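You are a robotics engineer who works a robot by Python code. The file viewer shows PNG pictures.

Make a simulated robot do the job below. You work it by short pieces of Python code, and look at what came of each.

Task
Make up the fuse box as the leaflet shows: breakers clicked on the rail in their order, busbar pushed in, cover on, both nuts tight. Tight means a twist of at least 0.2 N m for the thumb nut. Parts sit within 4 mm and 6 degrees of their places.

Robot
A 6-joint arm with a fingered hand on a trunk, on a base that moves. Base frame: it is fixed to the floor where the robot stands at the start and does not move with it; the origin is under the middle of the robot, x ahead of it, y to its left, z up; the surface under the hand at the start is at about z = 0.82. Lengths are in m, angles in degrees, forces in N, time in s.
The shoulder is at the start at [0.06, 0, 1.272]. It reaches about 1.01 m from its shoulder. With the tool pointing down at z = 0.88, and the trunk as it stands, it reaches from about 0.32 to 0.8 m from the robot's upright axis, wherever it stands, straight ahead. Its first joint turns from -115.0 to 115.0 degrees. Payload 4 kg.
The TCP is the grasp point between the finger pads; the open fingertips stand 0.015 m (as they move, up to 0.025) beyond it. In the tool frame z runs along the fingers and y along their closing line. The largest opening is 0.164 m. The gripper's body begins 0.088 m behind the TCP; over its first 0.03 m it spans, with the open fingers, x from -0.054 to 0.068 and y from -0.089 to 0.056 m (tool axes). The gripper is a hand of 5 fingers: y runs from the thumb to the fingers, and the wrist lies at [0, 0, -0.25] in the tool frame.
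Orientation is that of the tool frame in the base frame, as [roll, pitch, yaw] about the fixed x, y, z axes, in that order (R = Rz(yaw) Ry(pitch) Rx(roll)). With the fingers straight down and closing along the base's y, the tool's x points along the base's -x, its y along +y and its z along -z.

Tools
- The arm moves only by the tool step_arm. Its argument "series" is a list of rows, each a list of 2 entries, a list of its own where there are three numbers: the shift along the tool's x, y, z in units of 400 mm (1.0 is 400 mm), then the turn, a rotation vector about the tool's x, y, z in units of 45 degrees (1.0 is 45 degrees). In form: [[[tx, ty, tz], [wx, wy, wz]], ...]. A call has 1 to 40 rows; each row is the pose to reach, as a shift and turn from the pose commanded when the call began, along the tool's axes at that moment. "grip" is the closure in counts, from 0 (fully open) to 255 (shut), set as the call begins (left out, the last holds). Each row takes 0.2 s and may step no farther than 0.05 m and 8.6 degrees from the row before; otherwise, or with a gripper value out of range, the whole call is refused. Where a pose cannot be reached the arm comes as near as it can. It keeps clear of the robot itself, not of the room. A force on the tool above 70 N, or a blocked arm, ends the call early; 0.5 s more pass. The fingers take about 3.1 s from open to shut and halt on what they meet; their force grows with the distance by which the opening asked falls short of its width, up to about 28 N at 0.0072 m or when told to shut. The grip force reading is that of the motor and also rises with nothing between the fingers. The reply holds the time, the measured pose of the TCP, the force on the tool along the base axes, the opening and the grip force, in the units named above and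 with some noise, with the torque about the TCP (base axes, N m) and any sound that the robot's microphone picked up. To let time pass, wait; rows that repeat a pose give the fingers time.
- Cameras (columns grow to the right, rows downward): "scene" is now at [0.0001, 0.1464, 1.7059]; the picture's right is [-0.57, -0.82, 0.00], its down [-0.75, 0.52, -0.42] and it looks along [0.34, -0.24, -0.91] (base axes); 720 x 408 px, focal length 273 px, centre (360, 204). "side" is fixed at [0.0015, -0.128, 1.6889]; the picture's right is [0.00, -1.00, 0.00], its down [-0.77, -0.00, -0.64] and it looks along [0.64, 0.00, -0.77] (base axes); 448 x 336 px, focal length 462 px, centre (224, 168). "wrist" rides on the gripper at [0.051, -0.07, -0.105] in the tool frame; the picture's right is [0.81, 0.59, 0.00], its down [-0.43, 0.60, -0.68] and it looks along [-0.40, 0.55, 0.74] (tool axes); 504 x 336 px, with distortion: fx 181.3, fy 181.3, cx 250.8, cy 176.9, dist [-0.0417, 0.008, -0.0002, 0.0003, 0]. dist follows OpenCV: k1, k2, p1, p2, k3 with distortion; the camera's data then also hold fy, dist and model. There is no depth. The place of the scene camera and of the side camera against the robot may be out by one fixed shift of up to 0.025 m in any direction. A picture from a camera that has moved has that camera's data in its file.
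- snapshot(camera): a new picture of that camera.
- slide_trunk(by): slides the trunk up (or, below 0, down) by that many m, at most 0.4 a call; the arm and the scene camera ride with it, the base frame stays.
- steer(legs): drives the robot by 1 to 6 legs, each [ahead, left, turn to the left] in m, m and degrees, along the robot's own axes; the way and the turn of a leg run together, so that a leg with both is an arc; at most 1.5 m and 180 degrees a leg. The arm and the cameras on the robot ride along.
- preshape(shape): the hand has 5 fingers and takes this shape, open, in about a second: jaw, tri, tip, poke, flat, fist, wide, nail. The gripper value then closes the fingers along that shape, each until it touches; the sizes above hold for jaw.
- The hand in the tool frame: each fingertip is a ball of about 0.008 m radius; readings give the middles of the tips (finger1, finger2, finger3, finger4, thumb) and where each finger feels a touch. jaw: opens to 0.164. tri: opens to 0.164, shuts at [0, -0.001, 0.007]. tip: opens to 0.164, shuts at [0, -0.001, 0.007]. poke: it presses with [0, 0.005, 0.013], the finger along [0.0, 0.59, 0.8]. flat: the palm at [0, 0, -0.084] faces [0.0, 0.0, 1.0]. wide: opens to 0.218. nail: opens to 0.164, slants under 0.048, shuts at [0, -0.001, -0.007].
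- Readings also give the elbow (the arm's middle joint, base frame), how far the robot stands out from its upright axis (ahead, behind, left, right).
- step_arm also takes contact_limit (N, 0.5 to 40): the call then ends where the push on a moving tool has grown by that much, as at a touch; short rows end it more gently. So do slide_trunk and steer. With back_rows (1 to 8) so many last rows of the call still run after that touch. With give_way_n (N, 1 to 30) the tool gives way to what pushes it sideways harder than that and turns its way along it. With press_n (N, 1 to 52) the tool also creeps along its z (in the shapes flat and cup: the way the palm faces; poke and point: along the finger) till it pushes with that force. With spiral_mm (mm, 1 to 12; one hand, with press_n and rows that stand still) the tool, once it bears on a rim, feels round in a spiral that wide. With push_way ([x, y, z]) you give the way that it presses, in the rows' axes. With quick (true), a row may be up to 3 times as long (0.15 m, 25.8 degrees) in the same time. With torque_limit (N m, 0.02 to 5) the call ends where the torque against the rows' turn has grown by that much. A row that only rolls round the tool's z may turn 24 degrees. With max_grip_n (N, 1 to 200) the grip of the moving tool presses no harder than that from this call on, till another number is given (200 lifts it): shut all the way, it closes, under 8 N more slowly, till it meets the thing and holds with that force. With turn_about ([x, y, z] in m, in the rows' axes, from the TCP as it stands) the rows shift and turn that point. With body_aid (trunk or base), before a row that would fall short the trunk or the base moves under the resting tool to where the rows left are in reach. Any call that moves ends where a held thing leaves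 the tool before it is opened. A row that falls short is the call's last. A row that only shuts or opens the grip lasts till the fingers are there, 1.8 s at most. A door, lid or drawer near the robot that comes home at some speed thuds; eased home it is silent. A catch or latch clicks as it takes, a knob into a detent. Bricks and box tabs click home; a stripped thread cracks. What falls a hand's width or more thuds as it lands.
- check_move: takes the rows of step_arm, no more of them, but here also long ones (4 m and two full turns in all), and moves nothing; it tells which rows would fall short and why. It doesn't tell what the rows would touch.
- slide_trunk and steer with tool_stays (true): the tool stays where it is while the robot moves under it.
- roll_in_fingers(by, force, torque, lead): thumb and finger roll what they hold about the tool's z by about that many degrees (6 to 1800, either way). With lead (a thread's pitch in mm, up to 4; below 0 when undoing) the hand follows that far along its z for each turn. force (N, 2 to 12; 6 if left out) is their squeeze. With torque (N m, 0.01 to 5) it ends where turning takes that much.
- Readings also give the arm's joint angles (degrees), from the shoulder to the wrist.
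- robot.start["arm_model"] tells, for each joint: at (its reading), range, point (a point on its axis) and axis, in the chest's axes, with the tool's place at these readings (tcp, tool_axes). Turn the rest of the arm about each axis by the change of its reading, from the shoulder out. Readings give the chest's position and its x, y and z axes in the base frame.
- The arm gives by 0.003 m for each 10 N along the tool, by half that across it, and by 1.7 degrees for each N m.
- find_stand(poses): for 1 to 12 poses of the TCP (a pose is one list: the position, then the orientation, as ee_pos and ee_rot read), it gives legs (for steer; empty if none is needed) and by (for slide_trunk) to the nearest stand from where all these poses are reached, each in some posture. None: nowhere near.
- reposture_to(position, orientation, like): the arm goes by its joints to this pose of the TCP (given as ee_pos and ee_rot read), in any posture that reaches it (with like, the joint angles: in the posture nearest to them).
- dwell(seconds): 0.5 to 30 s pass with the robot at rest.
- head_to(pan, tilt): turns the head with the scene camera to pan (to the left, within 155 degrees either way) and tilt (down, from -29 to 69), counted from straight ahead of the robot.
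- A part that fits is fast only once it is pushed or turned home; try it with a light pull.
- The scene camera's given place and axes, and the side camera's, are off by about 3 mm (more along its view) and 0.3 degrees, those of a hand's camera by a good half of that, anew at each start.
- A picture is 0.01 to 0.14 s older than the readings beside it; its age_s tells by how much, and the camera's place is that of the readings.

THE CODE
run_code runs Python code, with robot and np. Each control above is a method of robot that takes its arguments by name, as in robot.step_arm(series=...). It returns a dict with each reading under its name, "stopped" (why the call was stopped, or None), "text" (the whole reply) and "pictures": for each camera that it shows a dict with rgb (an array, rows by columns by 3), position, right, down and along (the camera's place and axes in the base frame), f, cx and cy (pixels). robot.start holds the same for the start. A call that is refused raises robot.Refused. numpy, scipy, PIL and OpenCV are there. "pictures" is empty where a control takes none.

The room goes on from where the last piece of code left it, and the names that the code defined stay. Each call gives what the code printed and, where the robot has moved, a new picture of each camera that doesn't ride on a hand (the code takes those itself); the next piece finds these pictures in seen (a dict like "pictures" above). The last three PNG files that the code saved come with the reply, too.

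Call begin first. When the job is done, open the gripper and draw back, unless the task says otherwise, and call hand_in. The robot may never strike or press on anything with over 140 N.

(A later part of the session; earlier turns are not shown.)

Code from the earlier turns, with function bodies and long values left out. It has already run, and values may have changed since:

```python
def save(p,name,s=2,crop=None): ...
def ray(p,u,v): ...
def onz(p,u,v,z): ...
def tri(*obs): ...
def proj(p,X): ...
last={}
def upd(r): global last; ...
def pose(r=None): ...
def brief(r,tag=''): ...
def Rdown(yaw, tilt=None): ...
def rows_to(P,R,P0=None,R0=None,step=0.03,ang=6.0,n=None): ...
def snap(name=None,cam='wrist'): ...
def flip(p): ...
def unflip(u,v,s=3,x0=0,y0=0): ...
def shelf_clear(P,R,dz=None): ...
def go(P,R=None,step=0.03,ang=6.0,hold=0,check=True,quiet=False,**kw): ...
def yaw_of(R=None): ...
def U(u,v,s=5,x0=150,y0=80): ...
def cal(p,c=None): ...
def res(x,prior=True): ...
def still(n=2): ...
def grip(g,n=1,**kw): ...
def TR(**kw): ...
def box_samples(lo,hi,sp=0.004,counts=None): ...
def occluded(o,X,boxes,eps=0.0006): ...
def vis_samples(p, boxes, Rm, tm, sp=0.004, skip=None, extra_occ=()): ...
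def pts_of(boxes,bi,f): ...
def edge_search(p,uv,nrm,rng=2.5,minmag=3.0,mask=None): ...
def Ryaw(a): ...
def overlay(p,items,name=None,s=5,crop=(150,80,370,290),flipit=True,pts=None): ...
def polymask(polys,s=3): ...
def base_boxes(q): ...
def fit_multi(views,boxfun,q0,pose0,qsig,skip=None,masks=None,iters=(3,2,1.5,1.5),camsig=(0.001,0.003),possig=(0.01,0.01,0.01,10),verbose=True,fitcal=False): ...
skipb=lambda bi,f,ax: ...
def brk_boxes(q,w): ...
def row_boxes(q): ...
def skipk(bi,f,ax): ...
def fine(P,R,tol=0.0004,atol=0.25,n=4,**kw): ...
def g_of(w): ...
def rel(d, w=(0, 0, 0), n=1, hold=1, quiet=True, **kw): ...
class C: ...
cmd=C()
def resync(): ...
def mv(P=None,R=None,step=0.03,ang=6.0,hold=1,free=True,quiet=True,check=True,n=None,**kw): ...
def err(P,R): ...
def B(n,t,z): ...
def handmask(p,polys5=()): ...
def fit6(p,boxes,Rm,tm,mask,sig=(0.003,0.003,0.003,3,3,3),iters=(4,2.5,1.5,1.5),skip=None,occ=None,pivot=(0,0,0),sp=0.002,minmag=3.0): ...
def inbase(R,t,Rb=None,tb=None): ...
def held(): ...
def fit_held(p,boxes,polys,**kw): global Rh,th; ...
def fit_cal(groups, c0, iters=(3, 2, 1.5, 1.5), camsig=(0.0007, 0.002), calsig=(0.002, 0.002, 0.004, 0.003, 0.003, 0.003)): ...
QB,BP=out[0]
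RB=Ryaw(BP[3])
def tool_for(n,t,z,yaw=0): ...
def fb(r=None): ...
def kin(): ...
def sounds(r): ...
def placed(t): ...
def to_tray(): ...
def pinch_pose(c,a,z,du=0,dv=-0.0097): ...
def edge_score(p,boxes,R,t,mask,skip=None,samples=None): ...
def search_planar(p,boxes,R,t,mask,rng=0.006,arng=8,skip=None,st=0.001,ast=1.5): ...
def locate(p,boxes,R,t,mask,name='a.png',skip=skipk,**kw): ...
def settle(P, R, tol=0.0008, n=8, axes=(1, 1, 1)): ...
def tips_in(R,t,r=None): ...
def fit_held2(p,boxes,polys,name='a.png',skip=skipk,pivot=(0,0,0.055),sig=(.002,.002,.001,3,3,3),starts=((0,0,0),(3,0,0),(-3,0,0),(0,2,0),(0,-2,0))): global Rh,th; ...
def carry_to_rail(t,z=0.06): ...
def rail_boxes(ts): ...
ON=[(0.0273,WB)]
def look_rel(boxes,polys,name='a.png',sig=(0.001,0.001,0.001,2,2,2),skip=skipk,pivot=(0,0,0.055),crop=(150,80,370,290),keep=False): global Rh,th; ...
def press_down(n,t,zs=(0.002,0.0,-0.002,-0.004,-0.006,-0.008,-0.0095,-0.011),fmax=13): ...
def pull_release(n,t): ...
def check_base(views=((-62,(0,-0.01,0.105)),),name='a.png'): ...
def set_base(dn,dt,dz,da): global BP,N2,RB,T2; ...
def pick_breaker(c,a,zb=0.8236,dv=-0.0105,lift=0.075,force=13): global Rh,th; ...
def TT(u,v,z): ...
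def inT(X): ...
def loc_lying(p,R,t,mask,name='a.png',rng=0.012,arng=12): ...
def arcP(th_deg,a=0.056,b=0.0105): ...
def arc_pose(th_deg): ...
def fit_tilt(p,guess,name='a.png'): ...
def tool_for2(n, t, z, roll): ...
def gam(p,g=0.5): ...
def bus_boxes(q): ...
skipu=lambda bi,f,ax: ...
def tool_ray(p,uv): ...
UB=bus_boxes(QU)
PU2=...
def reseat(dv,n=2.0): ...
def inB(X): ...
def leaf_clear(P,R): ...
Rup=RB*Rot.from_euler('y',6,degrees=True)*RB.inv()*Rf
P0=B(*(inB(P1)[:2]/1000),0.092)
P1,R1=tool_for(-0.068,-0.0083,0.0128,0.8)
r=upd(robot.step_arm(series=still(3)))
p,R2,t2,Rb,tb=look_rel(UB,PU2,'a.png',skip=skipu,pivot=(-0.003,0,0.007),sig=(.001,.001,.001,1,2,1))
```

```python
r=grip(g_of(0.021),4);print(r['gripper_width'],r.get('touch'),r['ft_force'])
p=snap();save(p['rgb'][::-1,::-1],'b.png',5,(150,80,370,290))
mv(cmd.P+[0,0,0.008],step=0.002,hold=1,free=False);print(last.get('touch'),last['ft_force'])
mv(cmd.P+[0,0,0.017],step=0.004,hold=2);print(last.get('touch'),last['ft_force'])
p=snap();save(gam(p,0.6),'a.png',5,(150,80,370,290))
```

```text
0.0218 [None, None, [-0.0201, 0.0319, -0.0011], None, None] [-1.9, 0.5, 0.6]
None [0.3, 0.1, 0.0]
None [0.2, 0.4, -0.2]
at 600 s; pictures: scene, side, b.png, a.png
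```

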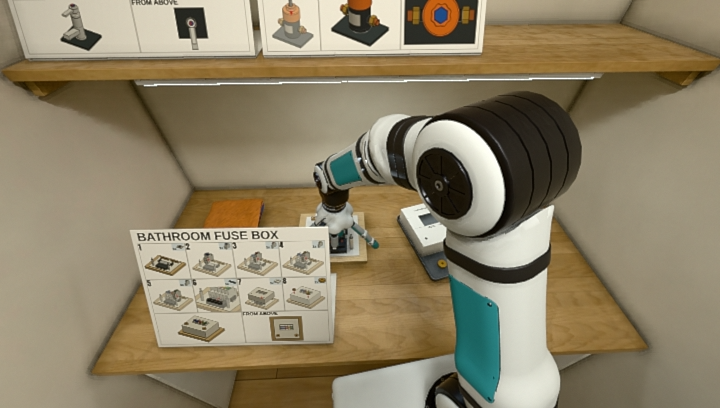

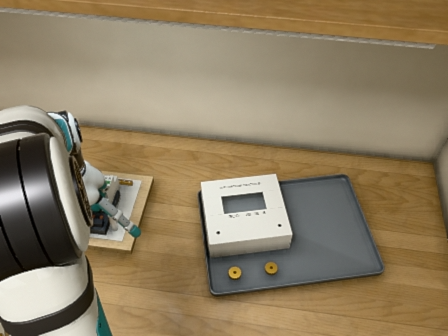

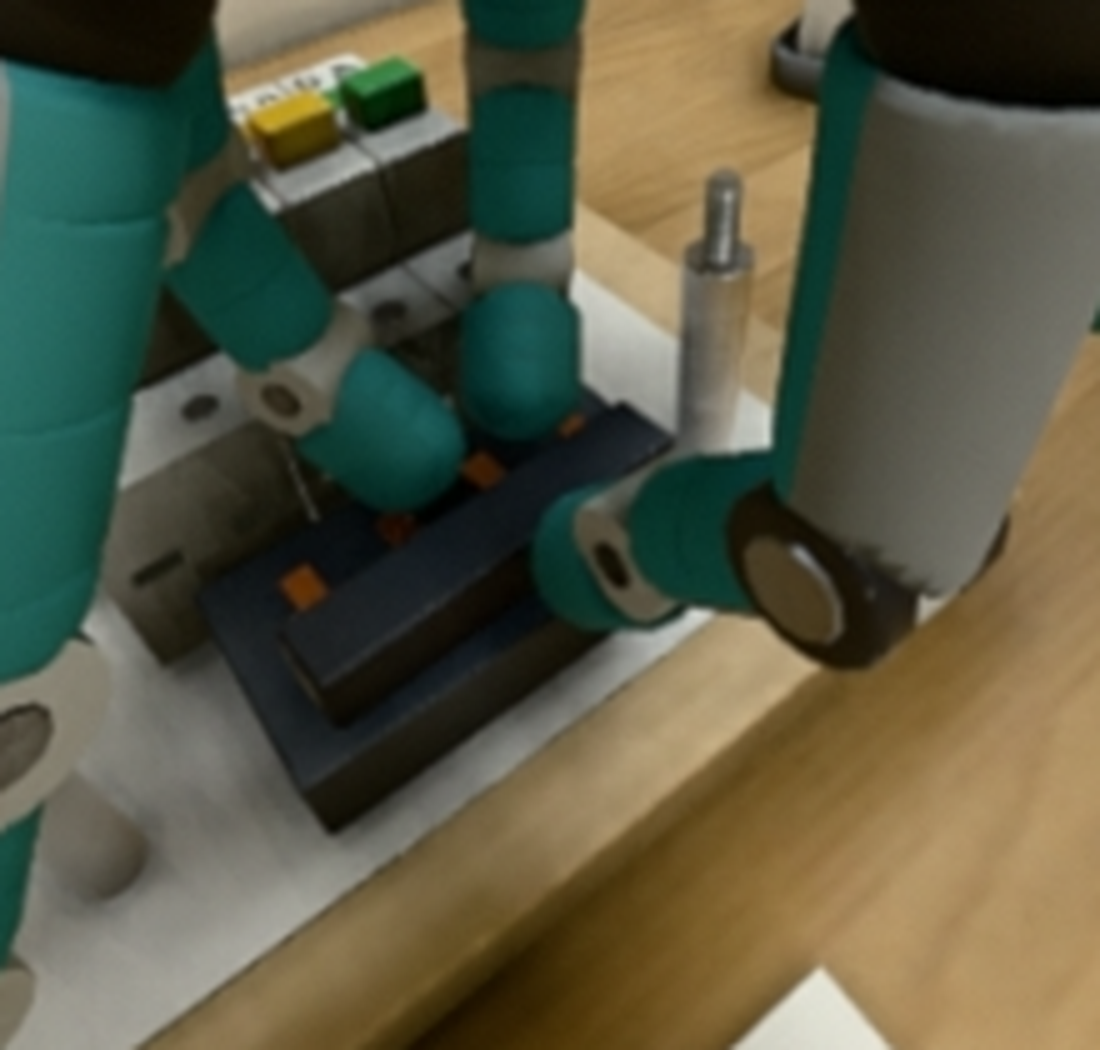

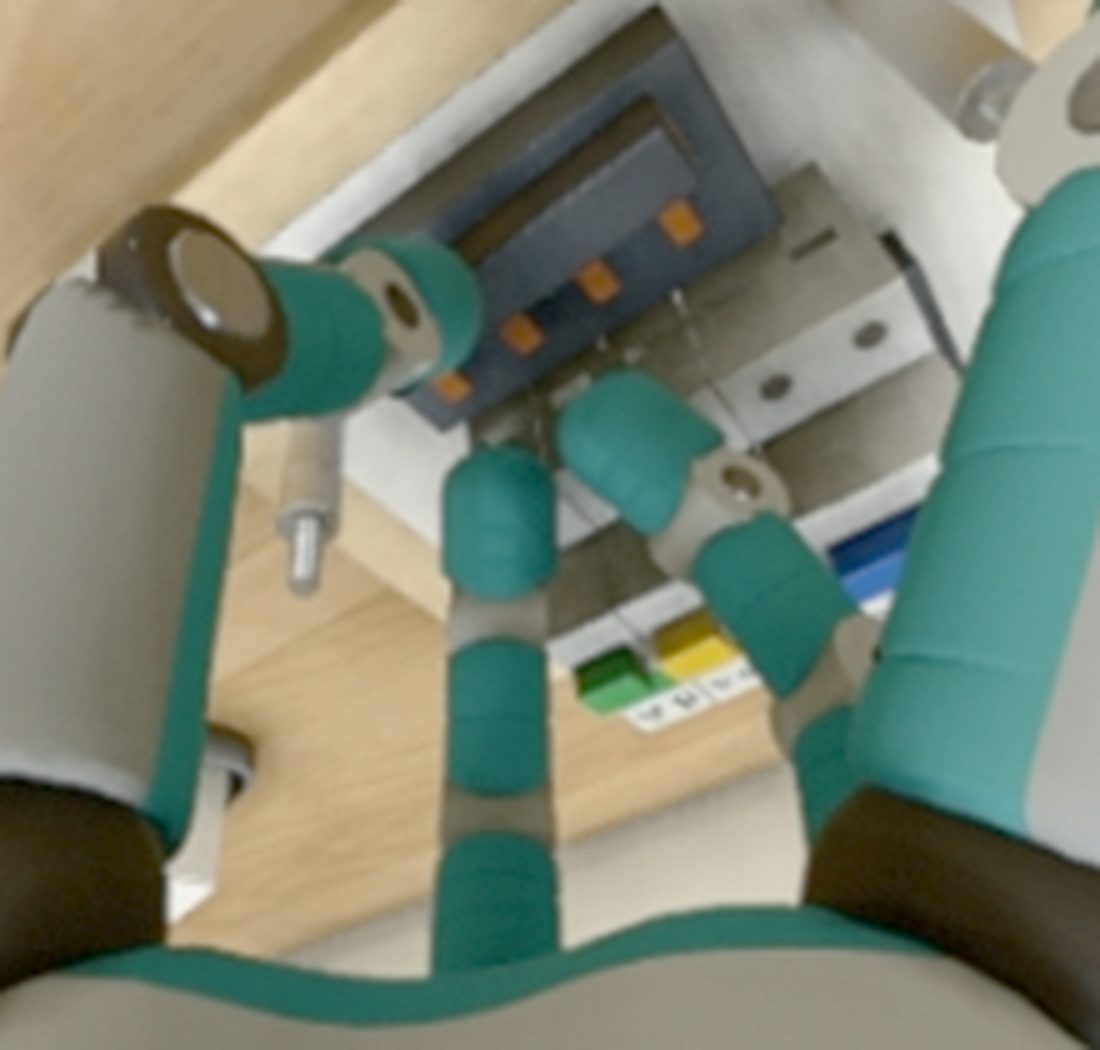

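```python
def bar_rel(p,polys,q0,name='a.png',crop=(150,80,370,290),s=5):
    m=handmask(p,polys);allb=base_boxes(QB)+rail_boxes(ON)
    sk=lambda bi,f,ax: skipb(bi,f,ax) if bi<6 else skipk(bi-6,f,ax)
    R0=RB*Ryaw(q0[2]);t0=B(q0[0]/1000,q0[1]/1000,0.0111)
    Rb,tb,nb=fit6(p,allb,RB,BP[:3],m,sig=(.001,.001,.001,.2,.2,.3),skip=sk,occ=[(UB,R0,t0)],iters=(2.5,1.5,1.5))
    R0=Rb*Ryaw(q0[2]);t0=tb+Rb.apply([q0[0]/1000,q0[1]/1000,0.0111])
    R1,t1=search_planar(p,UB,R0,t0,m,skip=skipu,rng=0.003,arng=3)
    R2,t2,n=fit6(p,UB,R1,t1,m,sig=(.002,.002,.0004,.1,.3,2),pivot=(-0.003,0,0.007),skip=skipu,occ=[(allb,Rb,tb)],iters=(2,1.5,1.5))
    a,b=inbase(R2,t2,Rb,tb);print('bar rel',a,b,'| base',*inbase(Rb,tb),n,nb)
    if name: overlay(cal(p),[(UB,R2,t2,(255,0,255)),(allb,Rb,tb,(255,0,0))],name,crop=crop,s=s)
    return [a[0],a[1],b[2]],Rb,tb
qbar,Rb,tb=bar_rel(p,PU2,[-67,-9.5,0],'a.png')
Rp=RB*Rdown(-90)
mv(B(-0.062,-0.015,0.085),Rup,step=0.01,hold=0)
mv(B(-0.03,-0.009,0.105),Rp,step=0.01,hold=0)
grip(g_of(0.160),2)
mv(B(-0.001,-0.009,0.100),Rp,step=0.01,hold=2)
print(tips_in(RB,BP[:3]))
p=snap();save(p['rgb'][::-1,::-1],'b.png',2.5)
```

```text
bar rel [-67.   -9.   10.9] [0.01 0.02 2.51] | base [0.2 0.3 1.3] [0.15 0.04 0.16] 95 662
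[[ -36.4  102.2  108.9]
 [  71.3   43.4   94.2]
 [  70.2  -61.1   93.3]
 [ -37.3 -121.   110.8]
 [ -88.2   -9.7   92.3]]
at 606 s; pictures: scene, side, a.png, b.png
```

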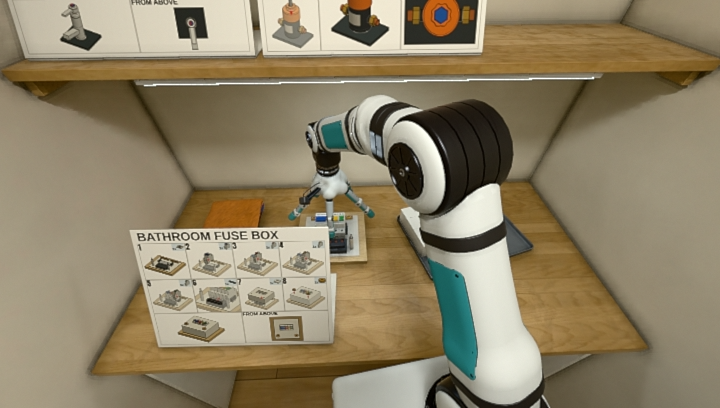

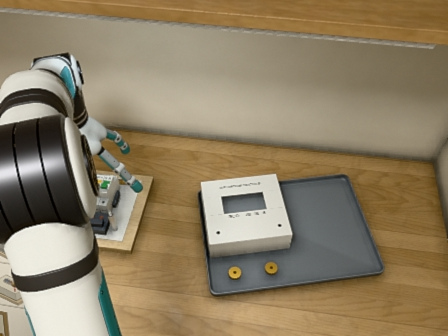

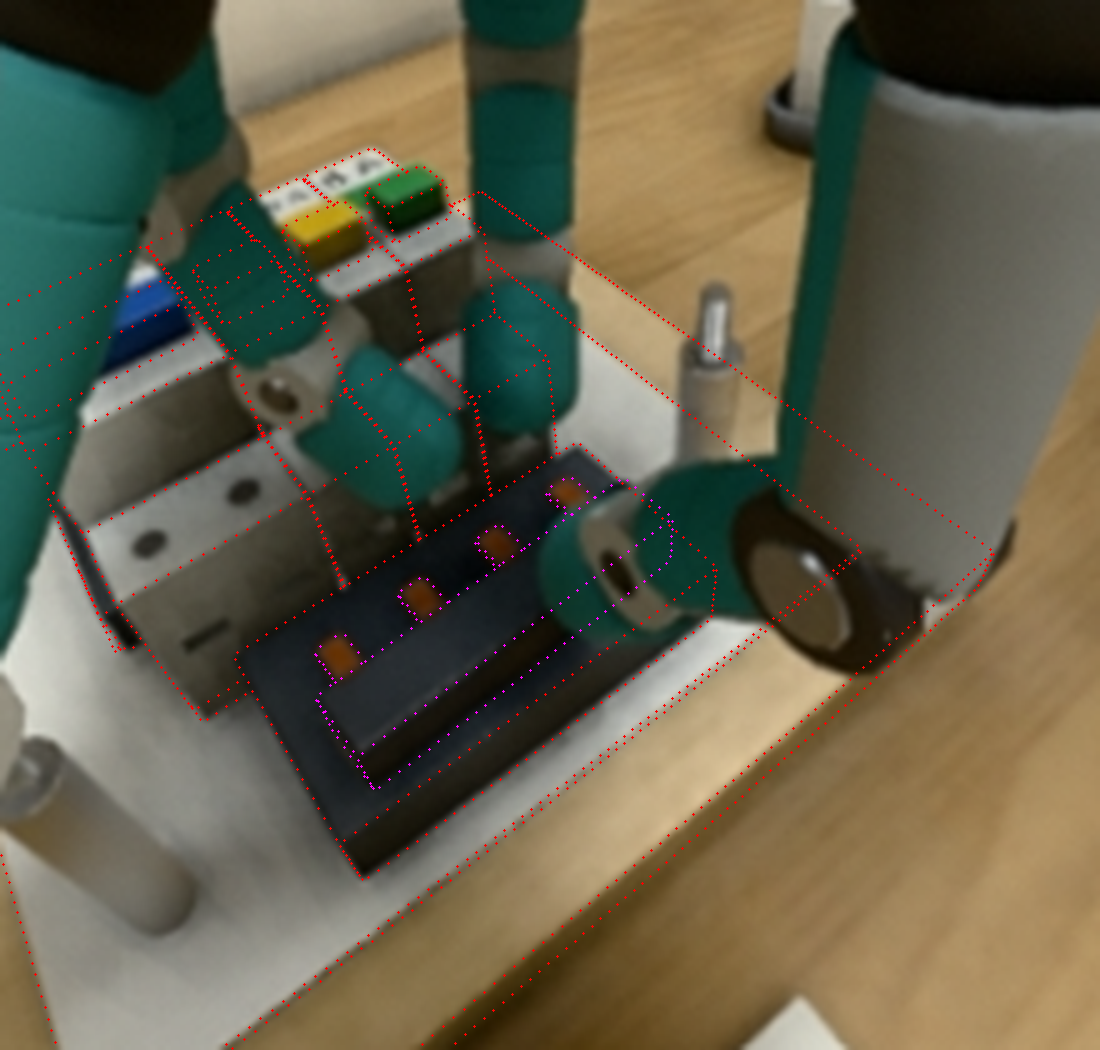

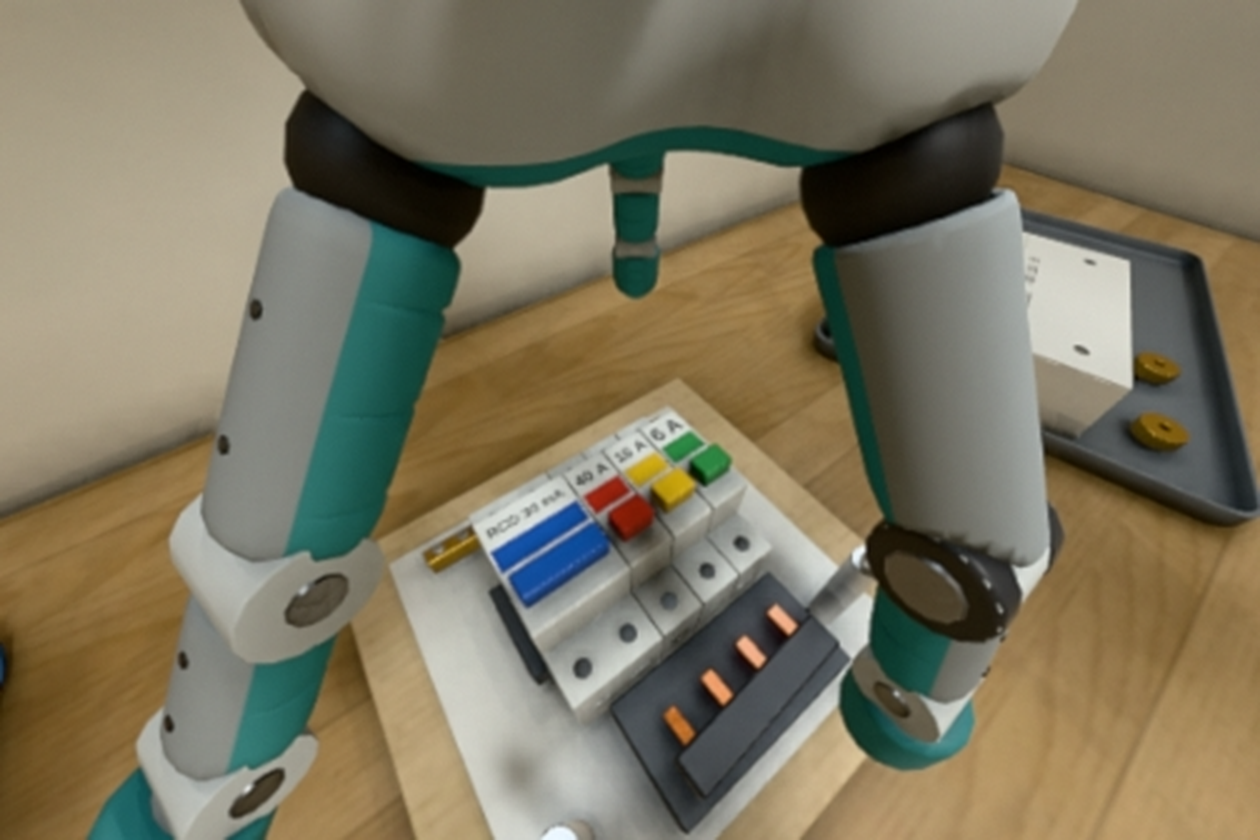

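```python
def px25(u,v,s=2.5): return np.array([503,335])-np.array([(u+.5)/s-.5,(v+.5)/s-.5])
for z in (0.0,0.005): print(inB(onz(cal(p),*px25(425,552),0.846+z)),inB(onz(cal(p),*px25(433,562),0.846+z)))
CW=(130,130,400,336)
PW=[]
print(PU2)
qbar,Rb,tb=bar_rel(p,PW,qbar,'a.png',crop=CW,s=4)
mv(B(-0.005,-0.009,0.060),Rp,step=0.01,hold=2)
p=snap();qbar,Rb,tb=bar_rel(p,PW,qbar,'b.png',crop=CW,s=4);print(tips_in(Rb,tb))
```

```text
[62.6946 70.3236 -0.0386] [55.6865 68.9088 -0.0386]
[59.5117 69.6817  4.9614] [52.6735 68.3013  4.9614]
[[(555, 580), (610, 500), (780, 470), (810, 50), (1300, 0), (1400, 700), (930, 720), (780, 660), (600, 680)], [(-200, 0), (200, 60), (290, 290), (430, 400), (420, 480), (330, 490), (230, 410), (140, 300), (95, 640), (100, 760), (70, 1050), (-300, 1300)], [(460, 0), (585, 0), (585, 410), (465, 410)]]
bar rel [-67.6  -9.7  10.8] [ 0.02 -0.09  2.7 ] | base [1.6 0.9 1.2] [-0.02  0.09  0.05] 130 1514
bar rel [-67.3  -9.4  10.7] [0.01 0.1  1.54] | base [ 0.7 -0.3 -0.6] [0.05 0.1  0.01] 126 1298
[[ -41.2  100.9   68.7]
 [  66.4   42.    54.3]
 [  65.3  -62.5   53.4]
 [ -42.3 -122.3   70.8]
 [ -93.1  -11.1   52.1]]
at 607 s; pictures: scene, side, a.png, b.png
```

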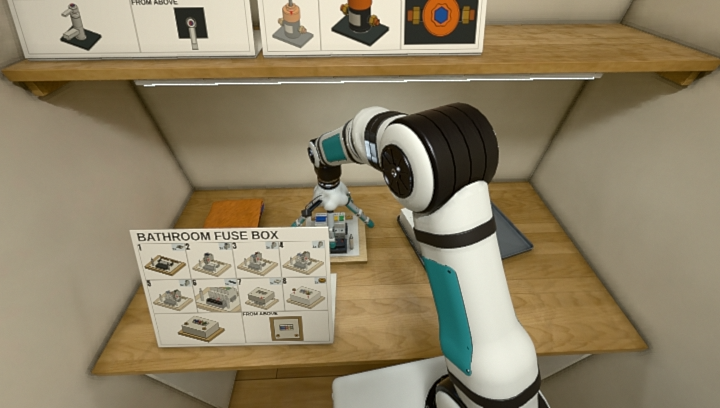

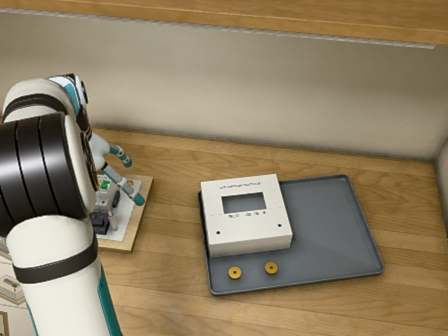

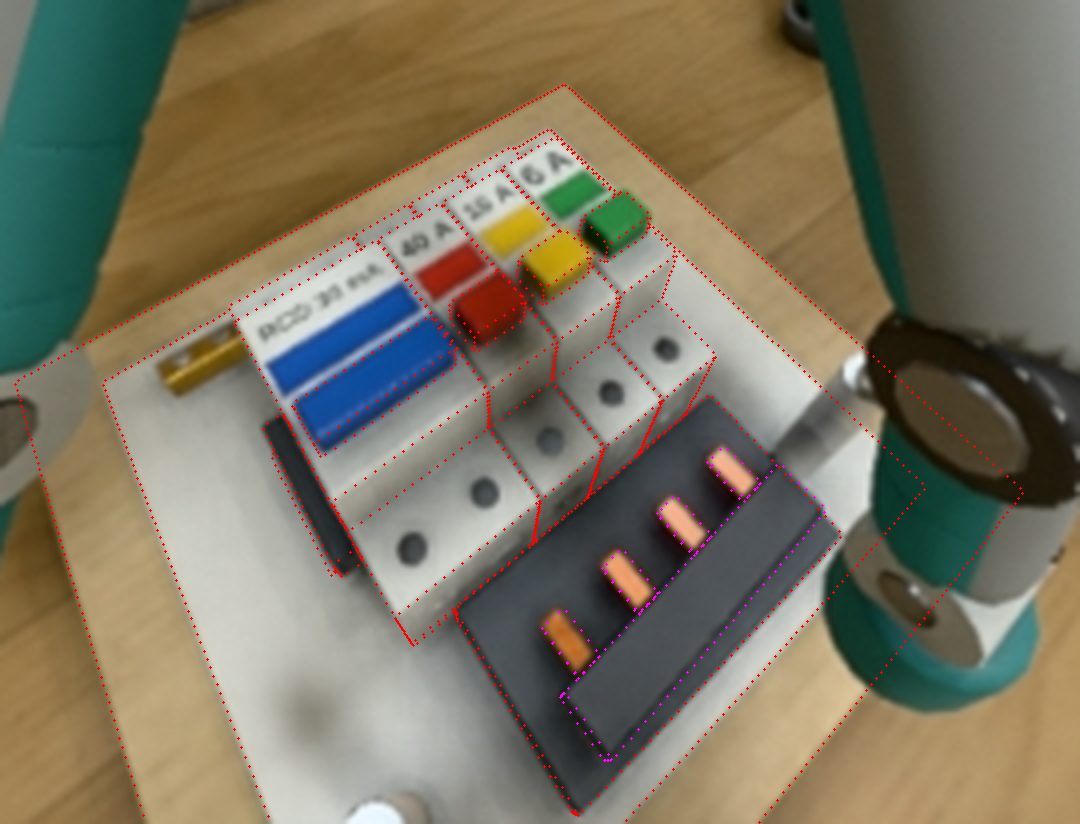

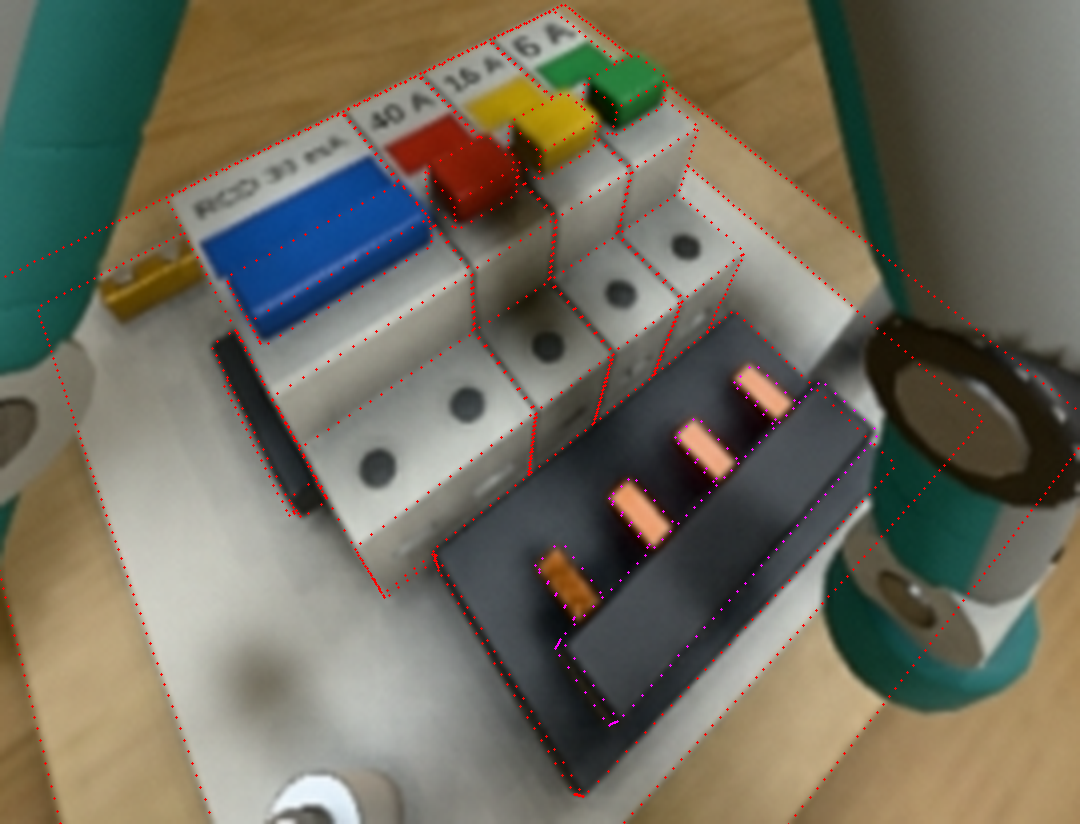

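```python
mv(B(-0.004,-0.0075,0.040),Rp,step=0.005,hold=1)
r=mv(B(-0.004,-0.0075,0.0295),Rp,step=0.003,hold=3)
print(r['ft_force'],r.get('touch'))
for i in range(2):
    upd(robot.step_arm(series=still(1)))
    p=snap();qbar,Rb,tb=bar_rel(p,PW,qbar,'b.png',crop=(130,100,400,336),s=4);print(tips_in(Rb,tb)[[1,2,4]])
```

```text
[-0.7, 0.9, 0.4] None
bar rel [-67.4  -9.5  10.7] [ 0.   -0.03  3.44] | base [0.7 0.4 0.7] [0.07 0.05 0.09] 110 1206
[[ 66.2  45.   23.7]
 [ 64.9 -59.5  22.9]
 [-93.5  -7.9  21.7]]
bar rel [-67.4  -9.5  10.8] [ 0.   -0.03  3.46] | base [0.7 0.4 0.7] [0.07 0.06 0.08] 107 1200
[[ 66.1  45.   23.7]
 [ 64.9 -59.5  22.9]
 [-93.5  -7.9  21.6]]
at 611 s; pictures: scene, side, b.png
```

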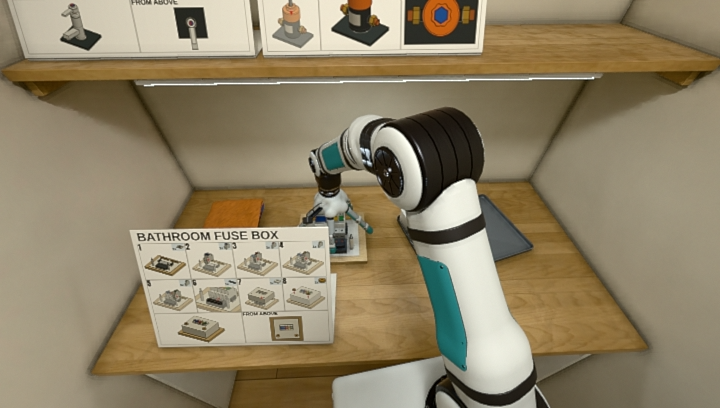

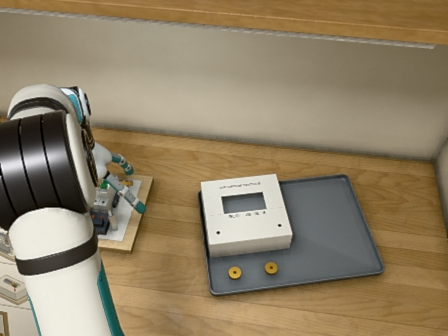

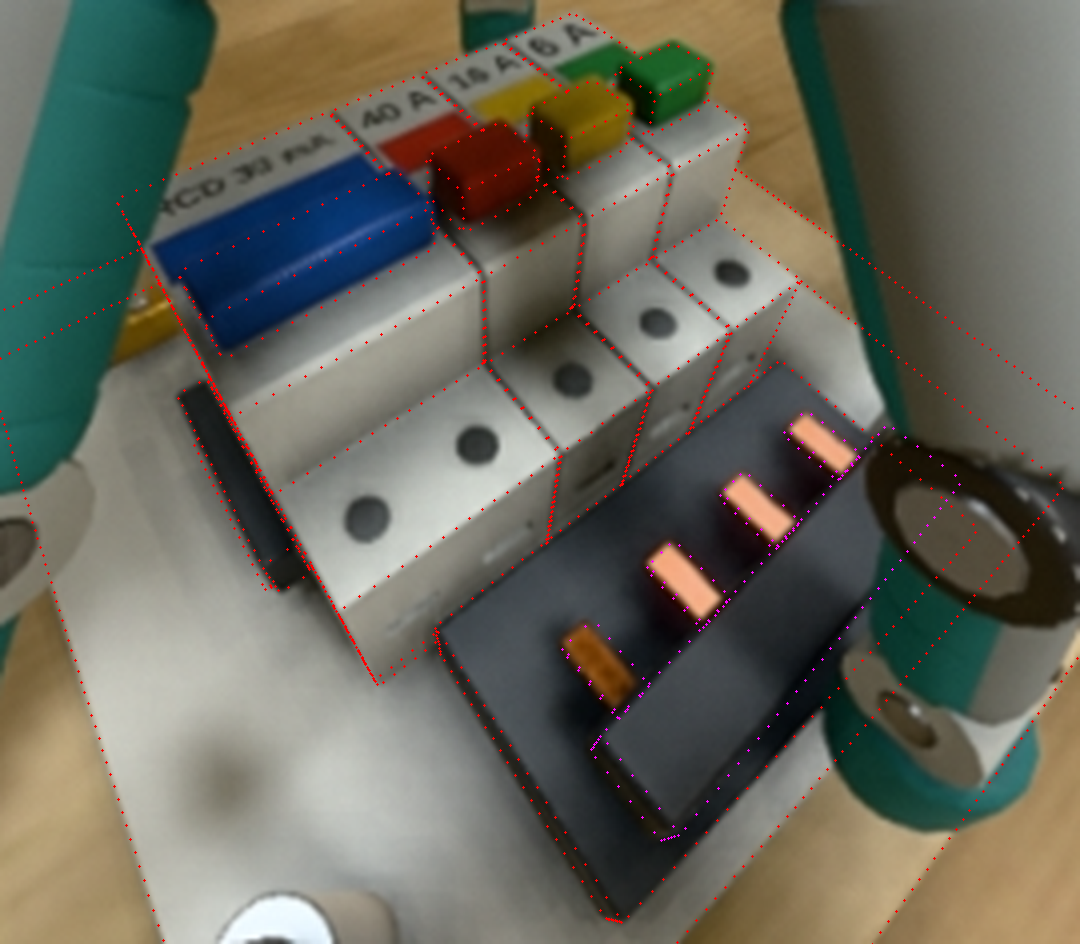

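```python
CW=(130,100,400,336)
def push_to(w,name,n=3,**kw):
    global qbar,p,Rb,tb
    t0=tips_in(RB,BP[:3])[4,0]
    r=grip(g_of(w),n,**kw)
    print('w',r['gripper_width'],'ff',r['finger_force'],'F',fb(r),'touch',r.get('touch'),sounds(r),r['stopped'])
    tp=tips_in(RB,BP[:3])[4]
    q=list(qbar);q[0]=min(max(q[0],tp[0]+8.2+13.3-0.7),-41.3)
    p=snap();qbar,Rb,tb=bar_rel(p,PW,q,name,crop=CW,s=4);print('   tips',tips_in(Rb,tb)[[1,2,4]].tolist())
push_to(0.152,None,max_grip_n=5)
push_to(0.146,'a.png')
push_to(0.140,'b.png')
```

```text
w 0.1503 ff 0.0 F [-0.1 -0.   0.1] touch None [] None
bar rel [-64.5  -9.5  11.1] [-0.    0.04  4.55] | base [0.6 0.4 0.7] [0.06 0.06 0.07] 68 1200
   tips [[62.1, 41.3, 24.0], [61.9, -56.5, 22.6], [-89.1, -7.0, 21.6]]
w 0.1453 ff 0.1 F [-0.4 -0.  -0. ] touch None [] None
bar rel [-61.  -10.   10.9] [ 0.01 -0.    0.04] | base [0.6 0.4 0.7] [0.06 0.05 0.09] 106 1118
   tips [[59.1, 39.8, 22.8], [58.9, -54.2, 22.1], [-85.9, -7.0, 21.8]]
w 0.1392 ff 0.1 F [ 0.  -0.  -0.3] touch None [] None
bar rel [-57.5 -11.1  10.8] [0.01 0.01 3.43] | base [0.6 0.4 0.8] [0.05 0.03 0.09] 70 1198
   tips [[57.5, 38.9, 22.5], [57.6, -52.7, 22.5], [-83.9, -6.5, 22.5]]
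at 615 s; pictures: scene, side, a.png, b.png
```

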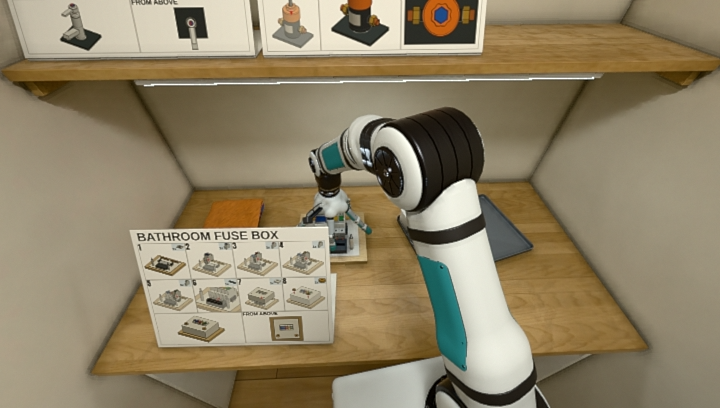

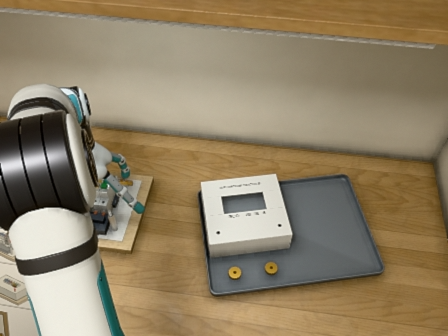

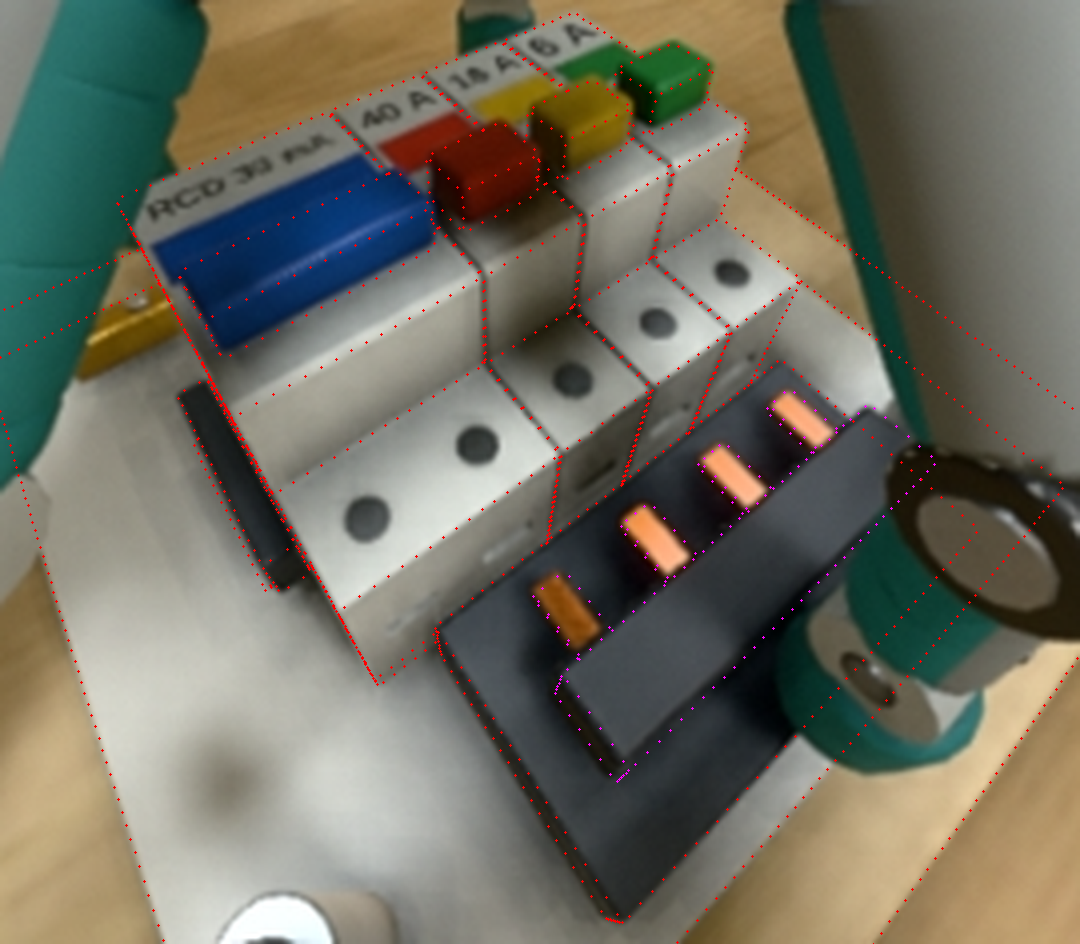

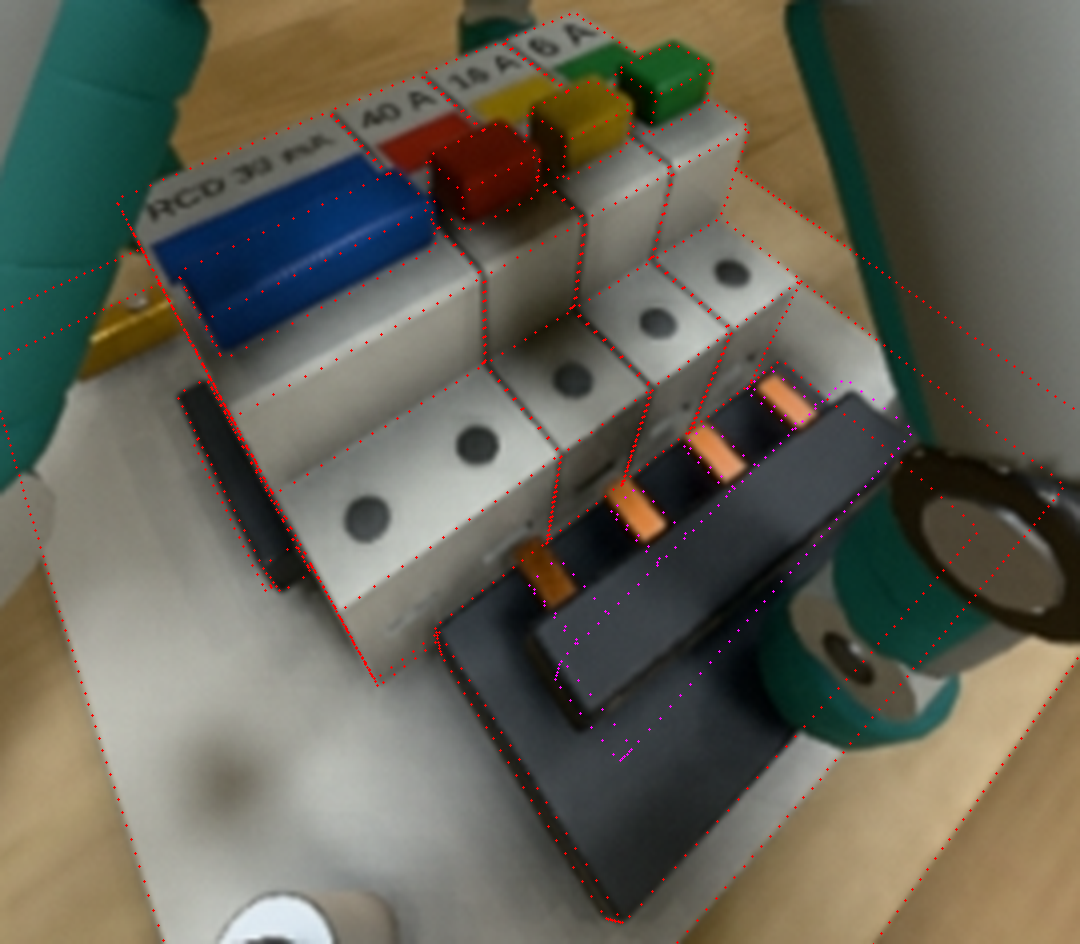

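```python
qbar,Rb,tb=bar_rel(p,PW,[-55,-10,-3],'a.png',crop=(220,150,380,310),s=7)
save(gam(p,0.6)[::-1,::-1],'b.png',7,(220,150,380,310))
```

```text
bar rel [-55.1 -10.5  10.7] [ 0.01  0.12 -2.96] | base [0.6 0.4 0.8] [0.06 0.04 0.09] 118 1158
Traceback (most recent call last):
  File "code108", line 2, in <module>
    save(gam(p,0.6)[::-1,::-1],'b.png',7,(220,150,380,310))
         ~~~~~~~~~~^^^^^^^^^^^
KeyError: (slice(None, None, -1), slice(None, None, -1))
at 615 s; pictures: a.png
```

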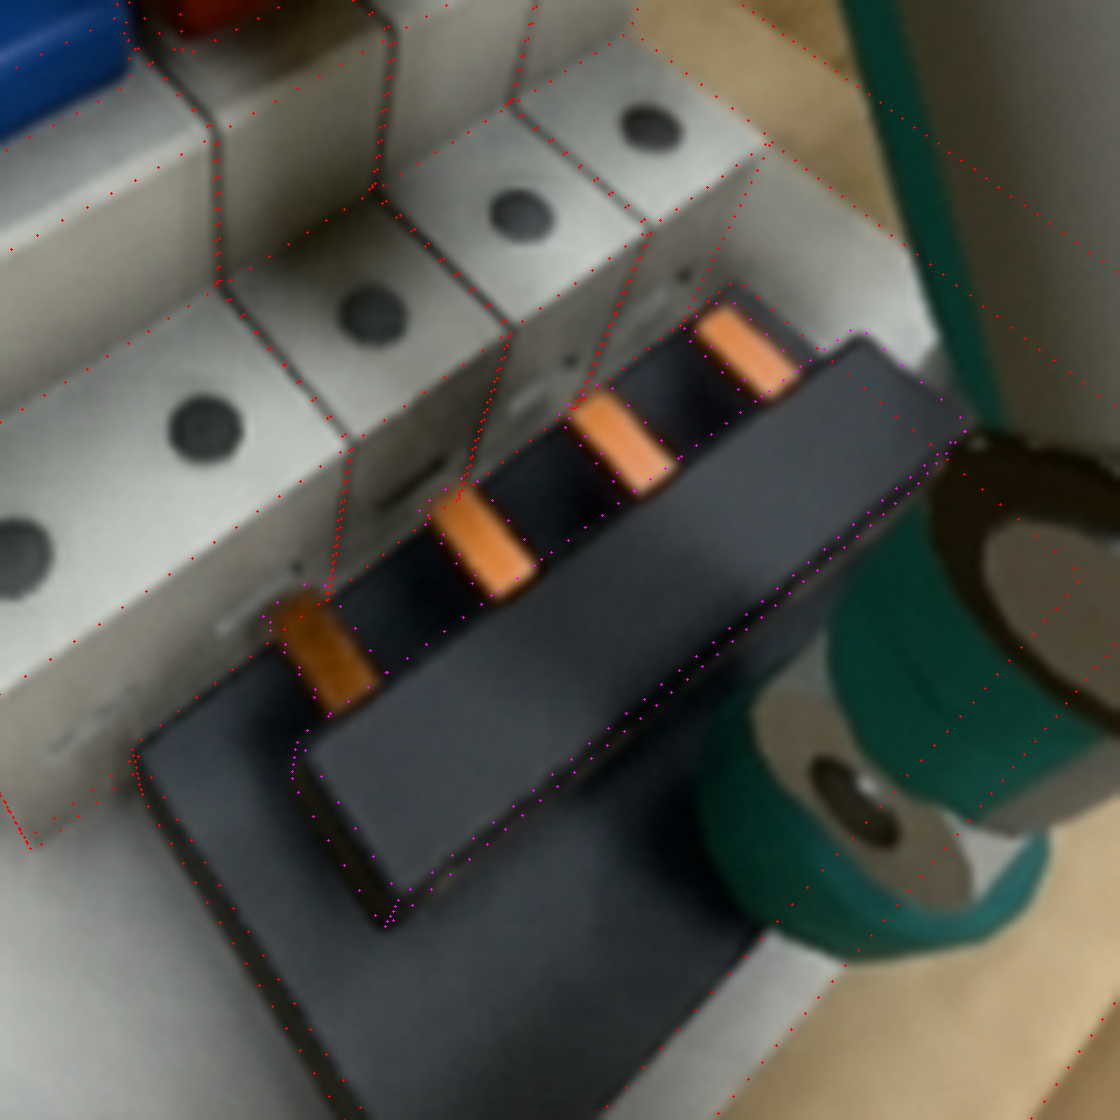

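```python
def rel(dn,dt,dz=0,**kw):
    return mv(cmd.P+RB.apply([dn,dt,dz])/1000,**kw)
def look_bar(name='a.png',q=None):
    global qbar,p,Rb,tb
    p=snap();qbar,Rb,tb=bar_rel(p,PW,q or qbar,name,crop=(220,150,380,310),s=6);print('   tips',tips_in(Rb,tb)[[1,2,4]].tolist(),'F',fb(last),last.get('touch'))
rel(3,-7.5,-0.8,step=0.002,hold=2)
look_bar(None)
rel(3,0,0,step=0.0005,hold=2)
look_bar('a.png')
rel(2.5,1.2,0,step=0.0004,hold=2)
look_bar('b.png',[qbar[0]+1,qbar[1]+0.4,qbar[2]+0.5])
```

```text
bar rel [-55.5 -10.9  10.8] [ 0.01  0.14 -3.51] | base [ 1.5 -0.   0.9] [ 0.08 -0.   -0.09] 105 963
   tips [[59.6, 31.2, 19.8], [60.1, -60.4, 20.0], [-81.6, -14.9, 19.7]] F [-0.3  0.1 -0.1] None
bar rel [-54.5 -10.7  10.8] [ 0.   -0.05 -2.23] | base [ 1.3 -0.4  1. ] [ 0.06 -0.08 -0.04] 107 967
   tips [[62.5, 32.5, 18.9], [63.0, -59.1, 19.0], [-78.7, -13.5, 18.9]] F [0.  0.3 0.4] None
bar rel [-51.9  -9.9  10.7] [ 0.   -0.05 -2.15] | base [0.4 0.5 0.1] [ 0.28 -0.19  0.04] 98 957
   tips [[66.7, 32.3, 21.0], [67.0, -59.3, 21.5], [-74.6, -13.5, 21.6]] F [-0.2  0.1 -0.2] None
at 620 s; pictures: scene, side, a.png, b.png
```

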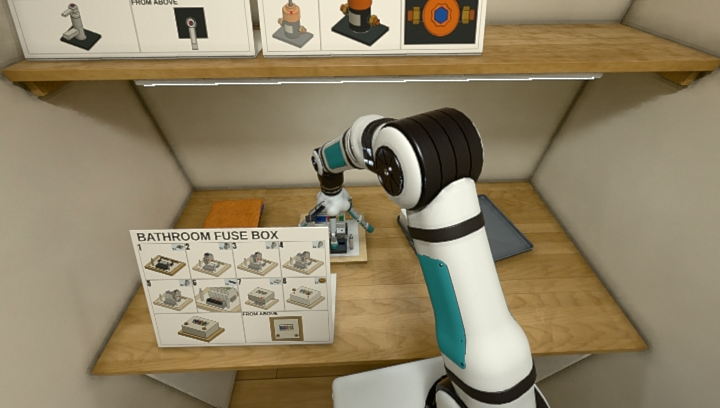

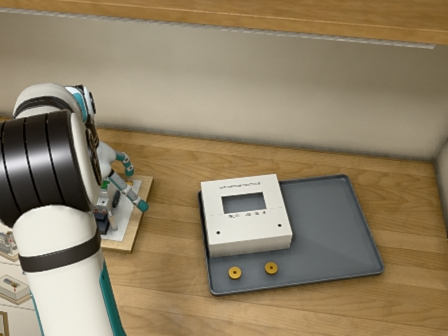

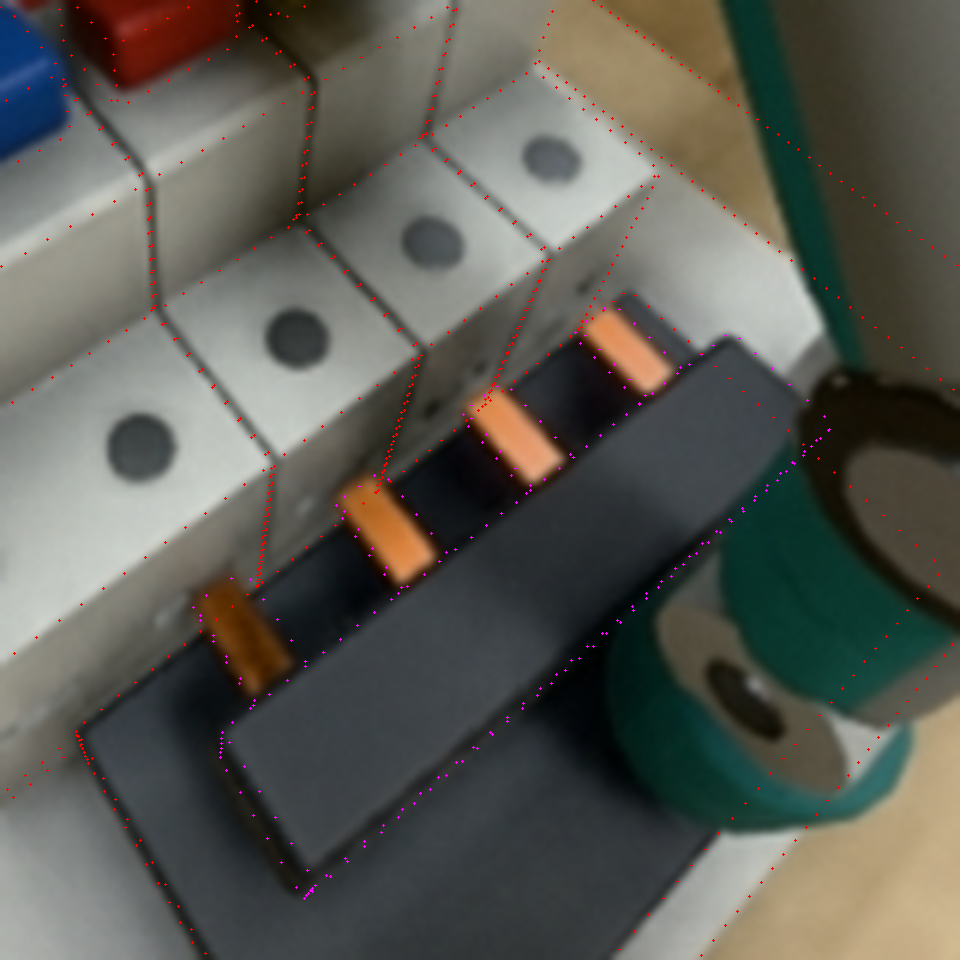

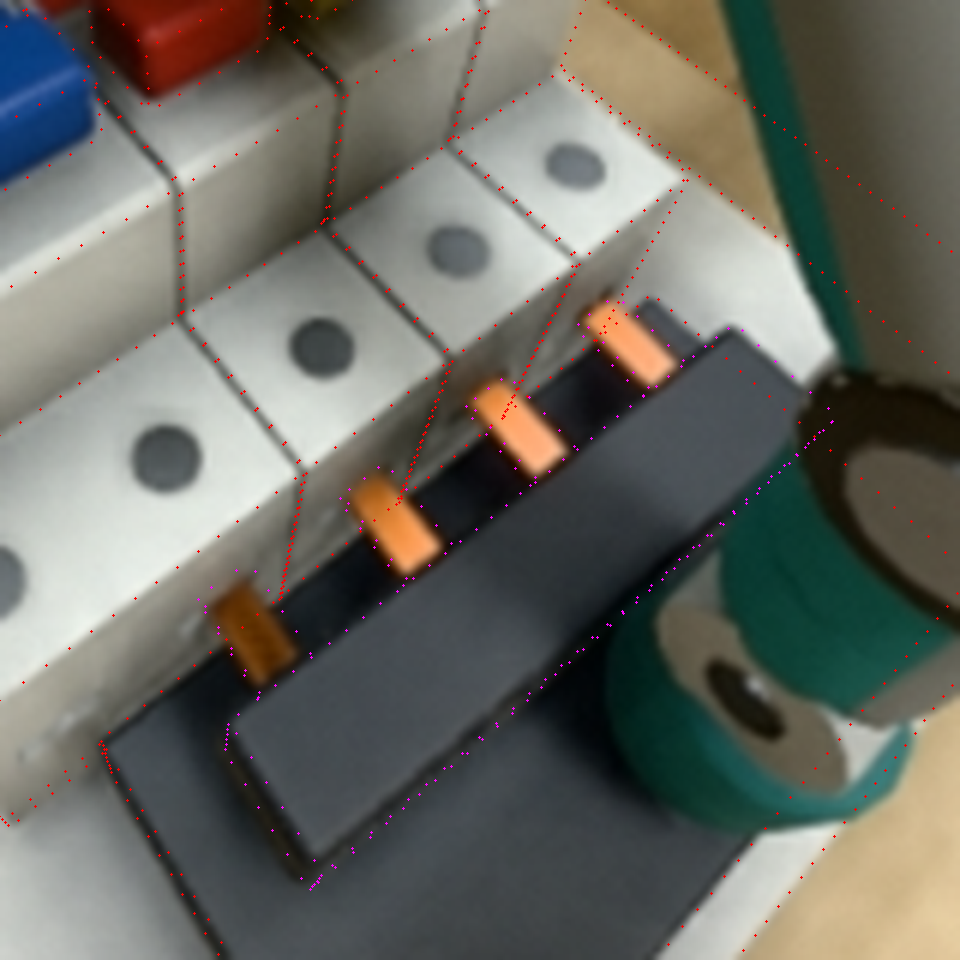

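```python
r=rel(3,1.8,0,step=0.0005,hold=2,contact_limit=4,free=False);print(sounds(r))
look_bar('a.png',[qbar[0]+3,qbar[1]+0.6,qbar[2]+0.5])
if not r['stopped']:
    r=rel(3,0.8,0,step=0.0005,hold=2,contact_limit=4,free=False);print(sounds(r))
    look_bar('b.png',[qbar[0]+3,qbar[1]+0.3,qbar[2]+0.5])
```

```text
[]
bar rel [-48.1  -9.5  10.7] [ 0.01  0.04 -1.49] | base [ 0.7  0.4 -0.9] [ 0.29 -0.21  0.16] 71 972
   tips [[68.9, 33.9, 21.7], [69.1, -57.7, 22.2], [-72.4, -11.7, 22.5]] F [ 0.2 -0.2  0.3] None
[]
bar rel [-44.9  -9.2  11.1] [ 0.01  0.02 -0.01] | base [-0.4 -0.1  1.1] [ 0.17  0.05 -0.  ] 81 947
   tips [[72.2, 34.6, 19.5], [72.6, -57.0, 19.8], [-69.0, -11.3, 19.4]] F [-0.3  0.6  0.3] None
at 624 s; pictures: scene, side, a.png, b.png
```

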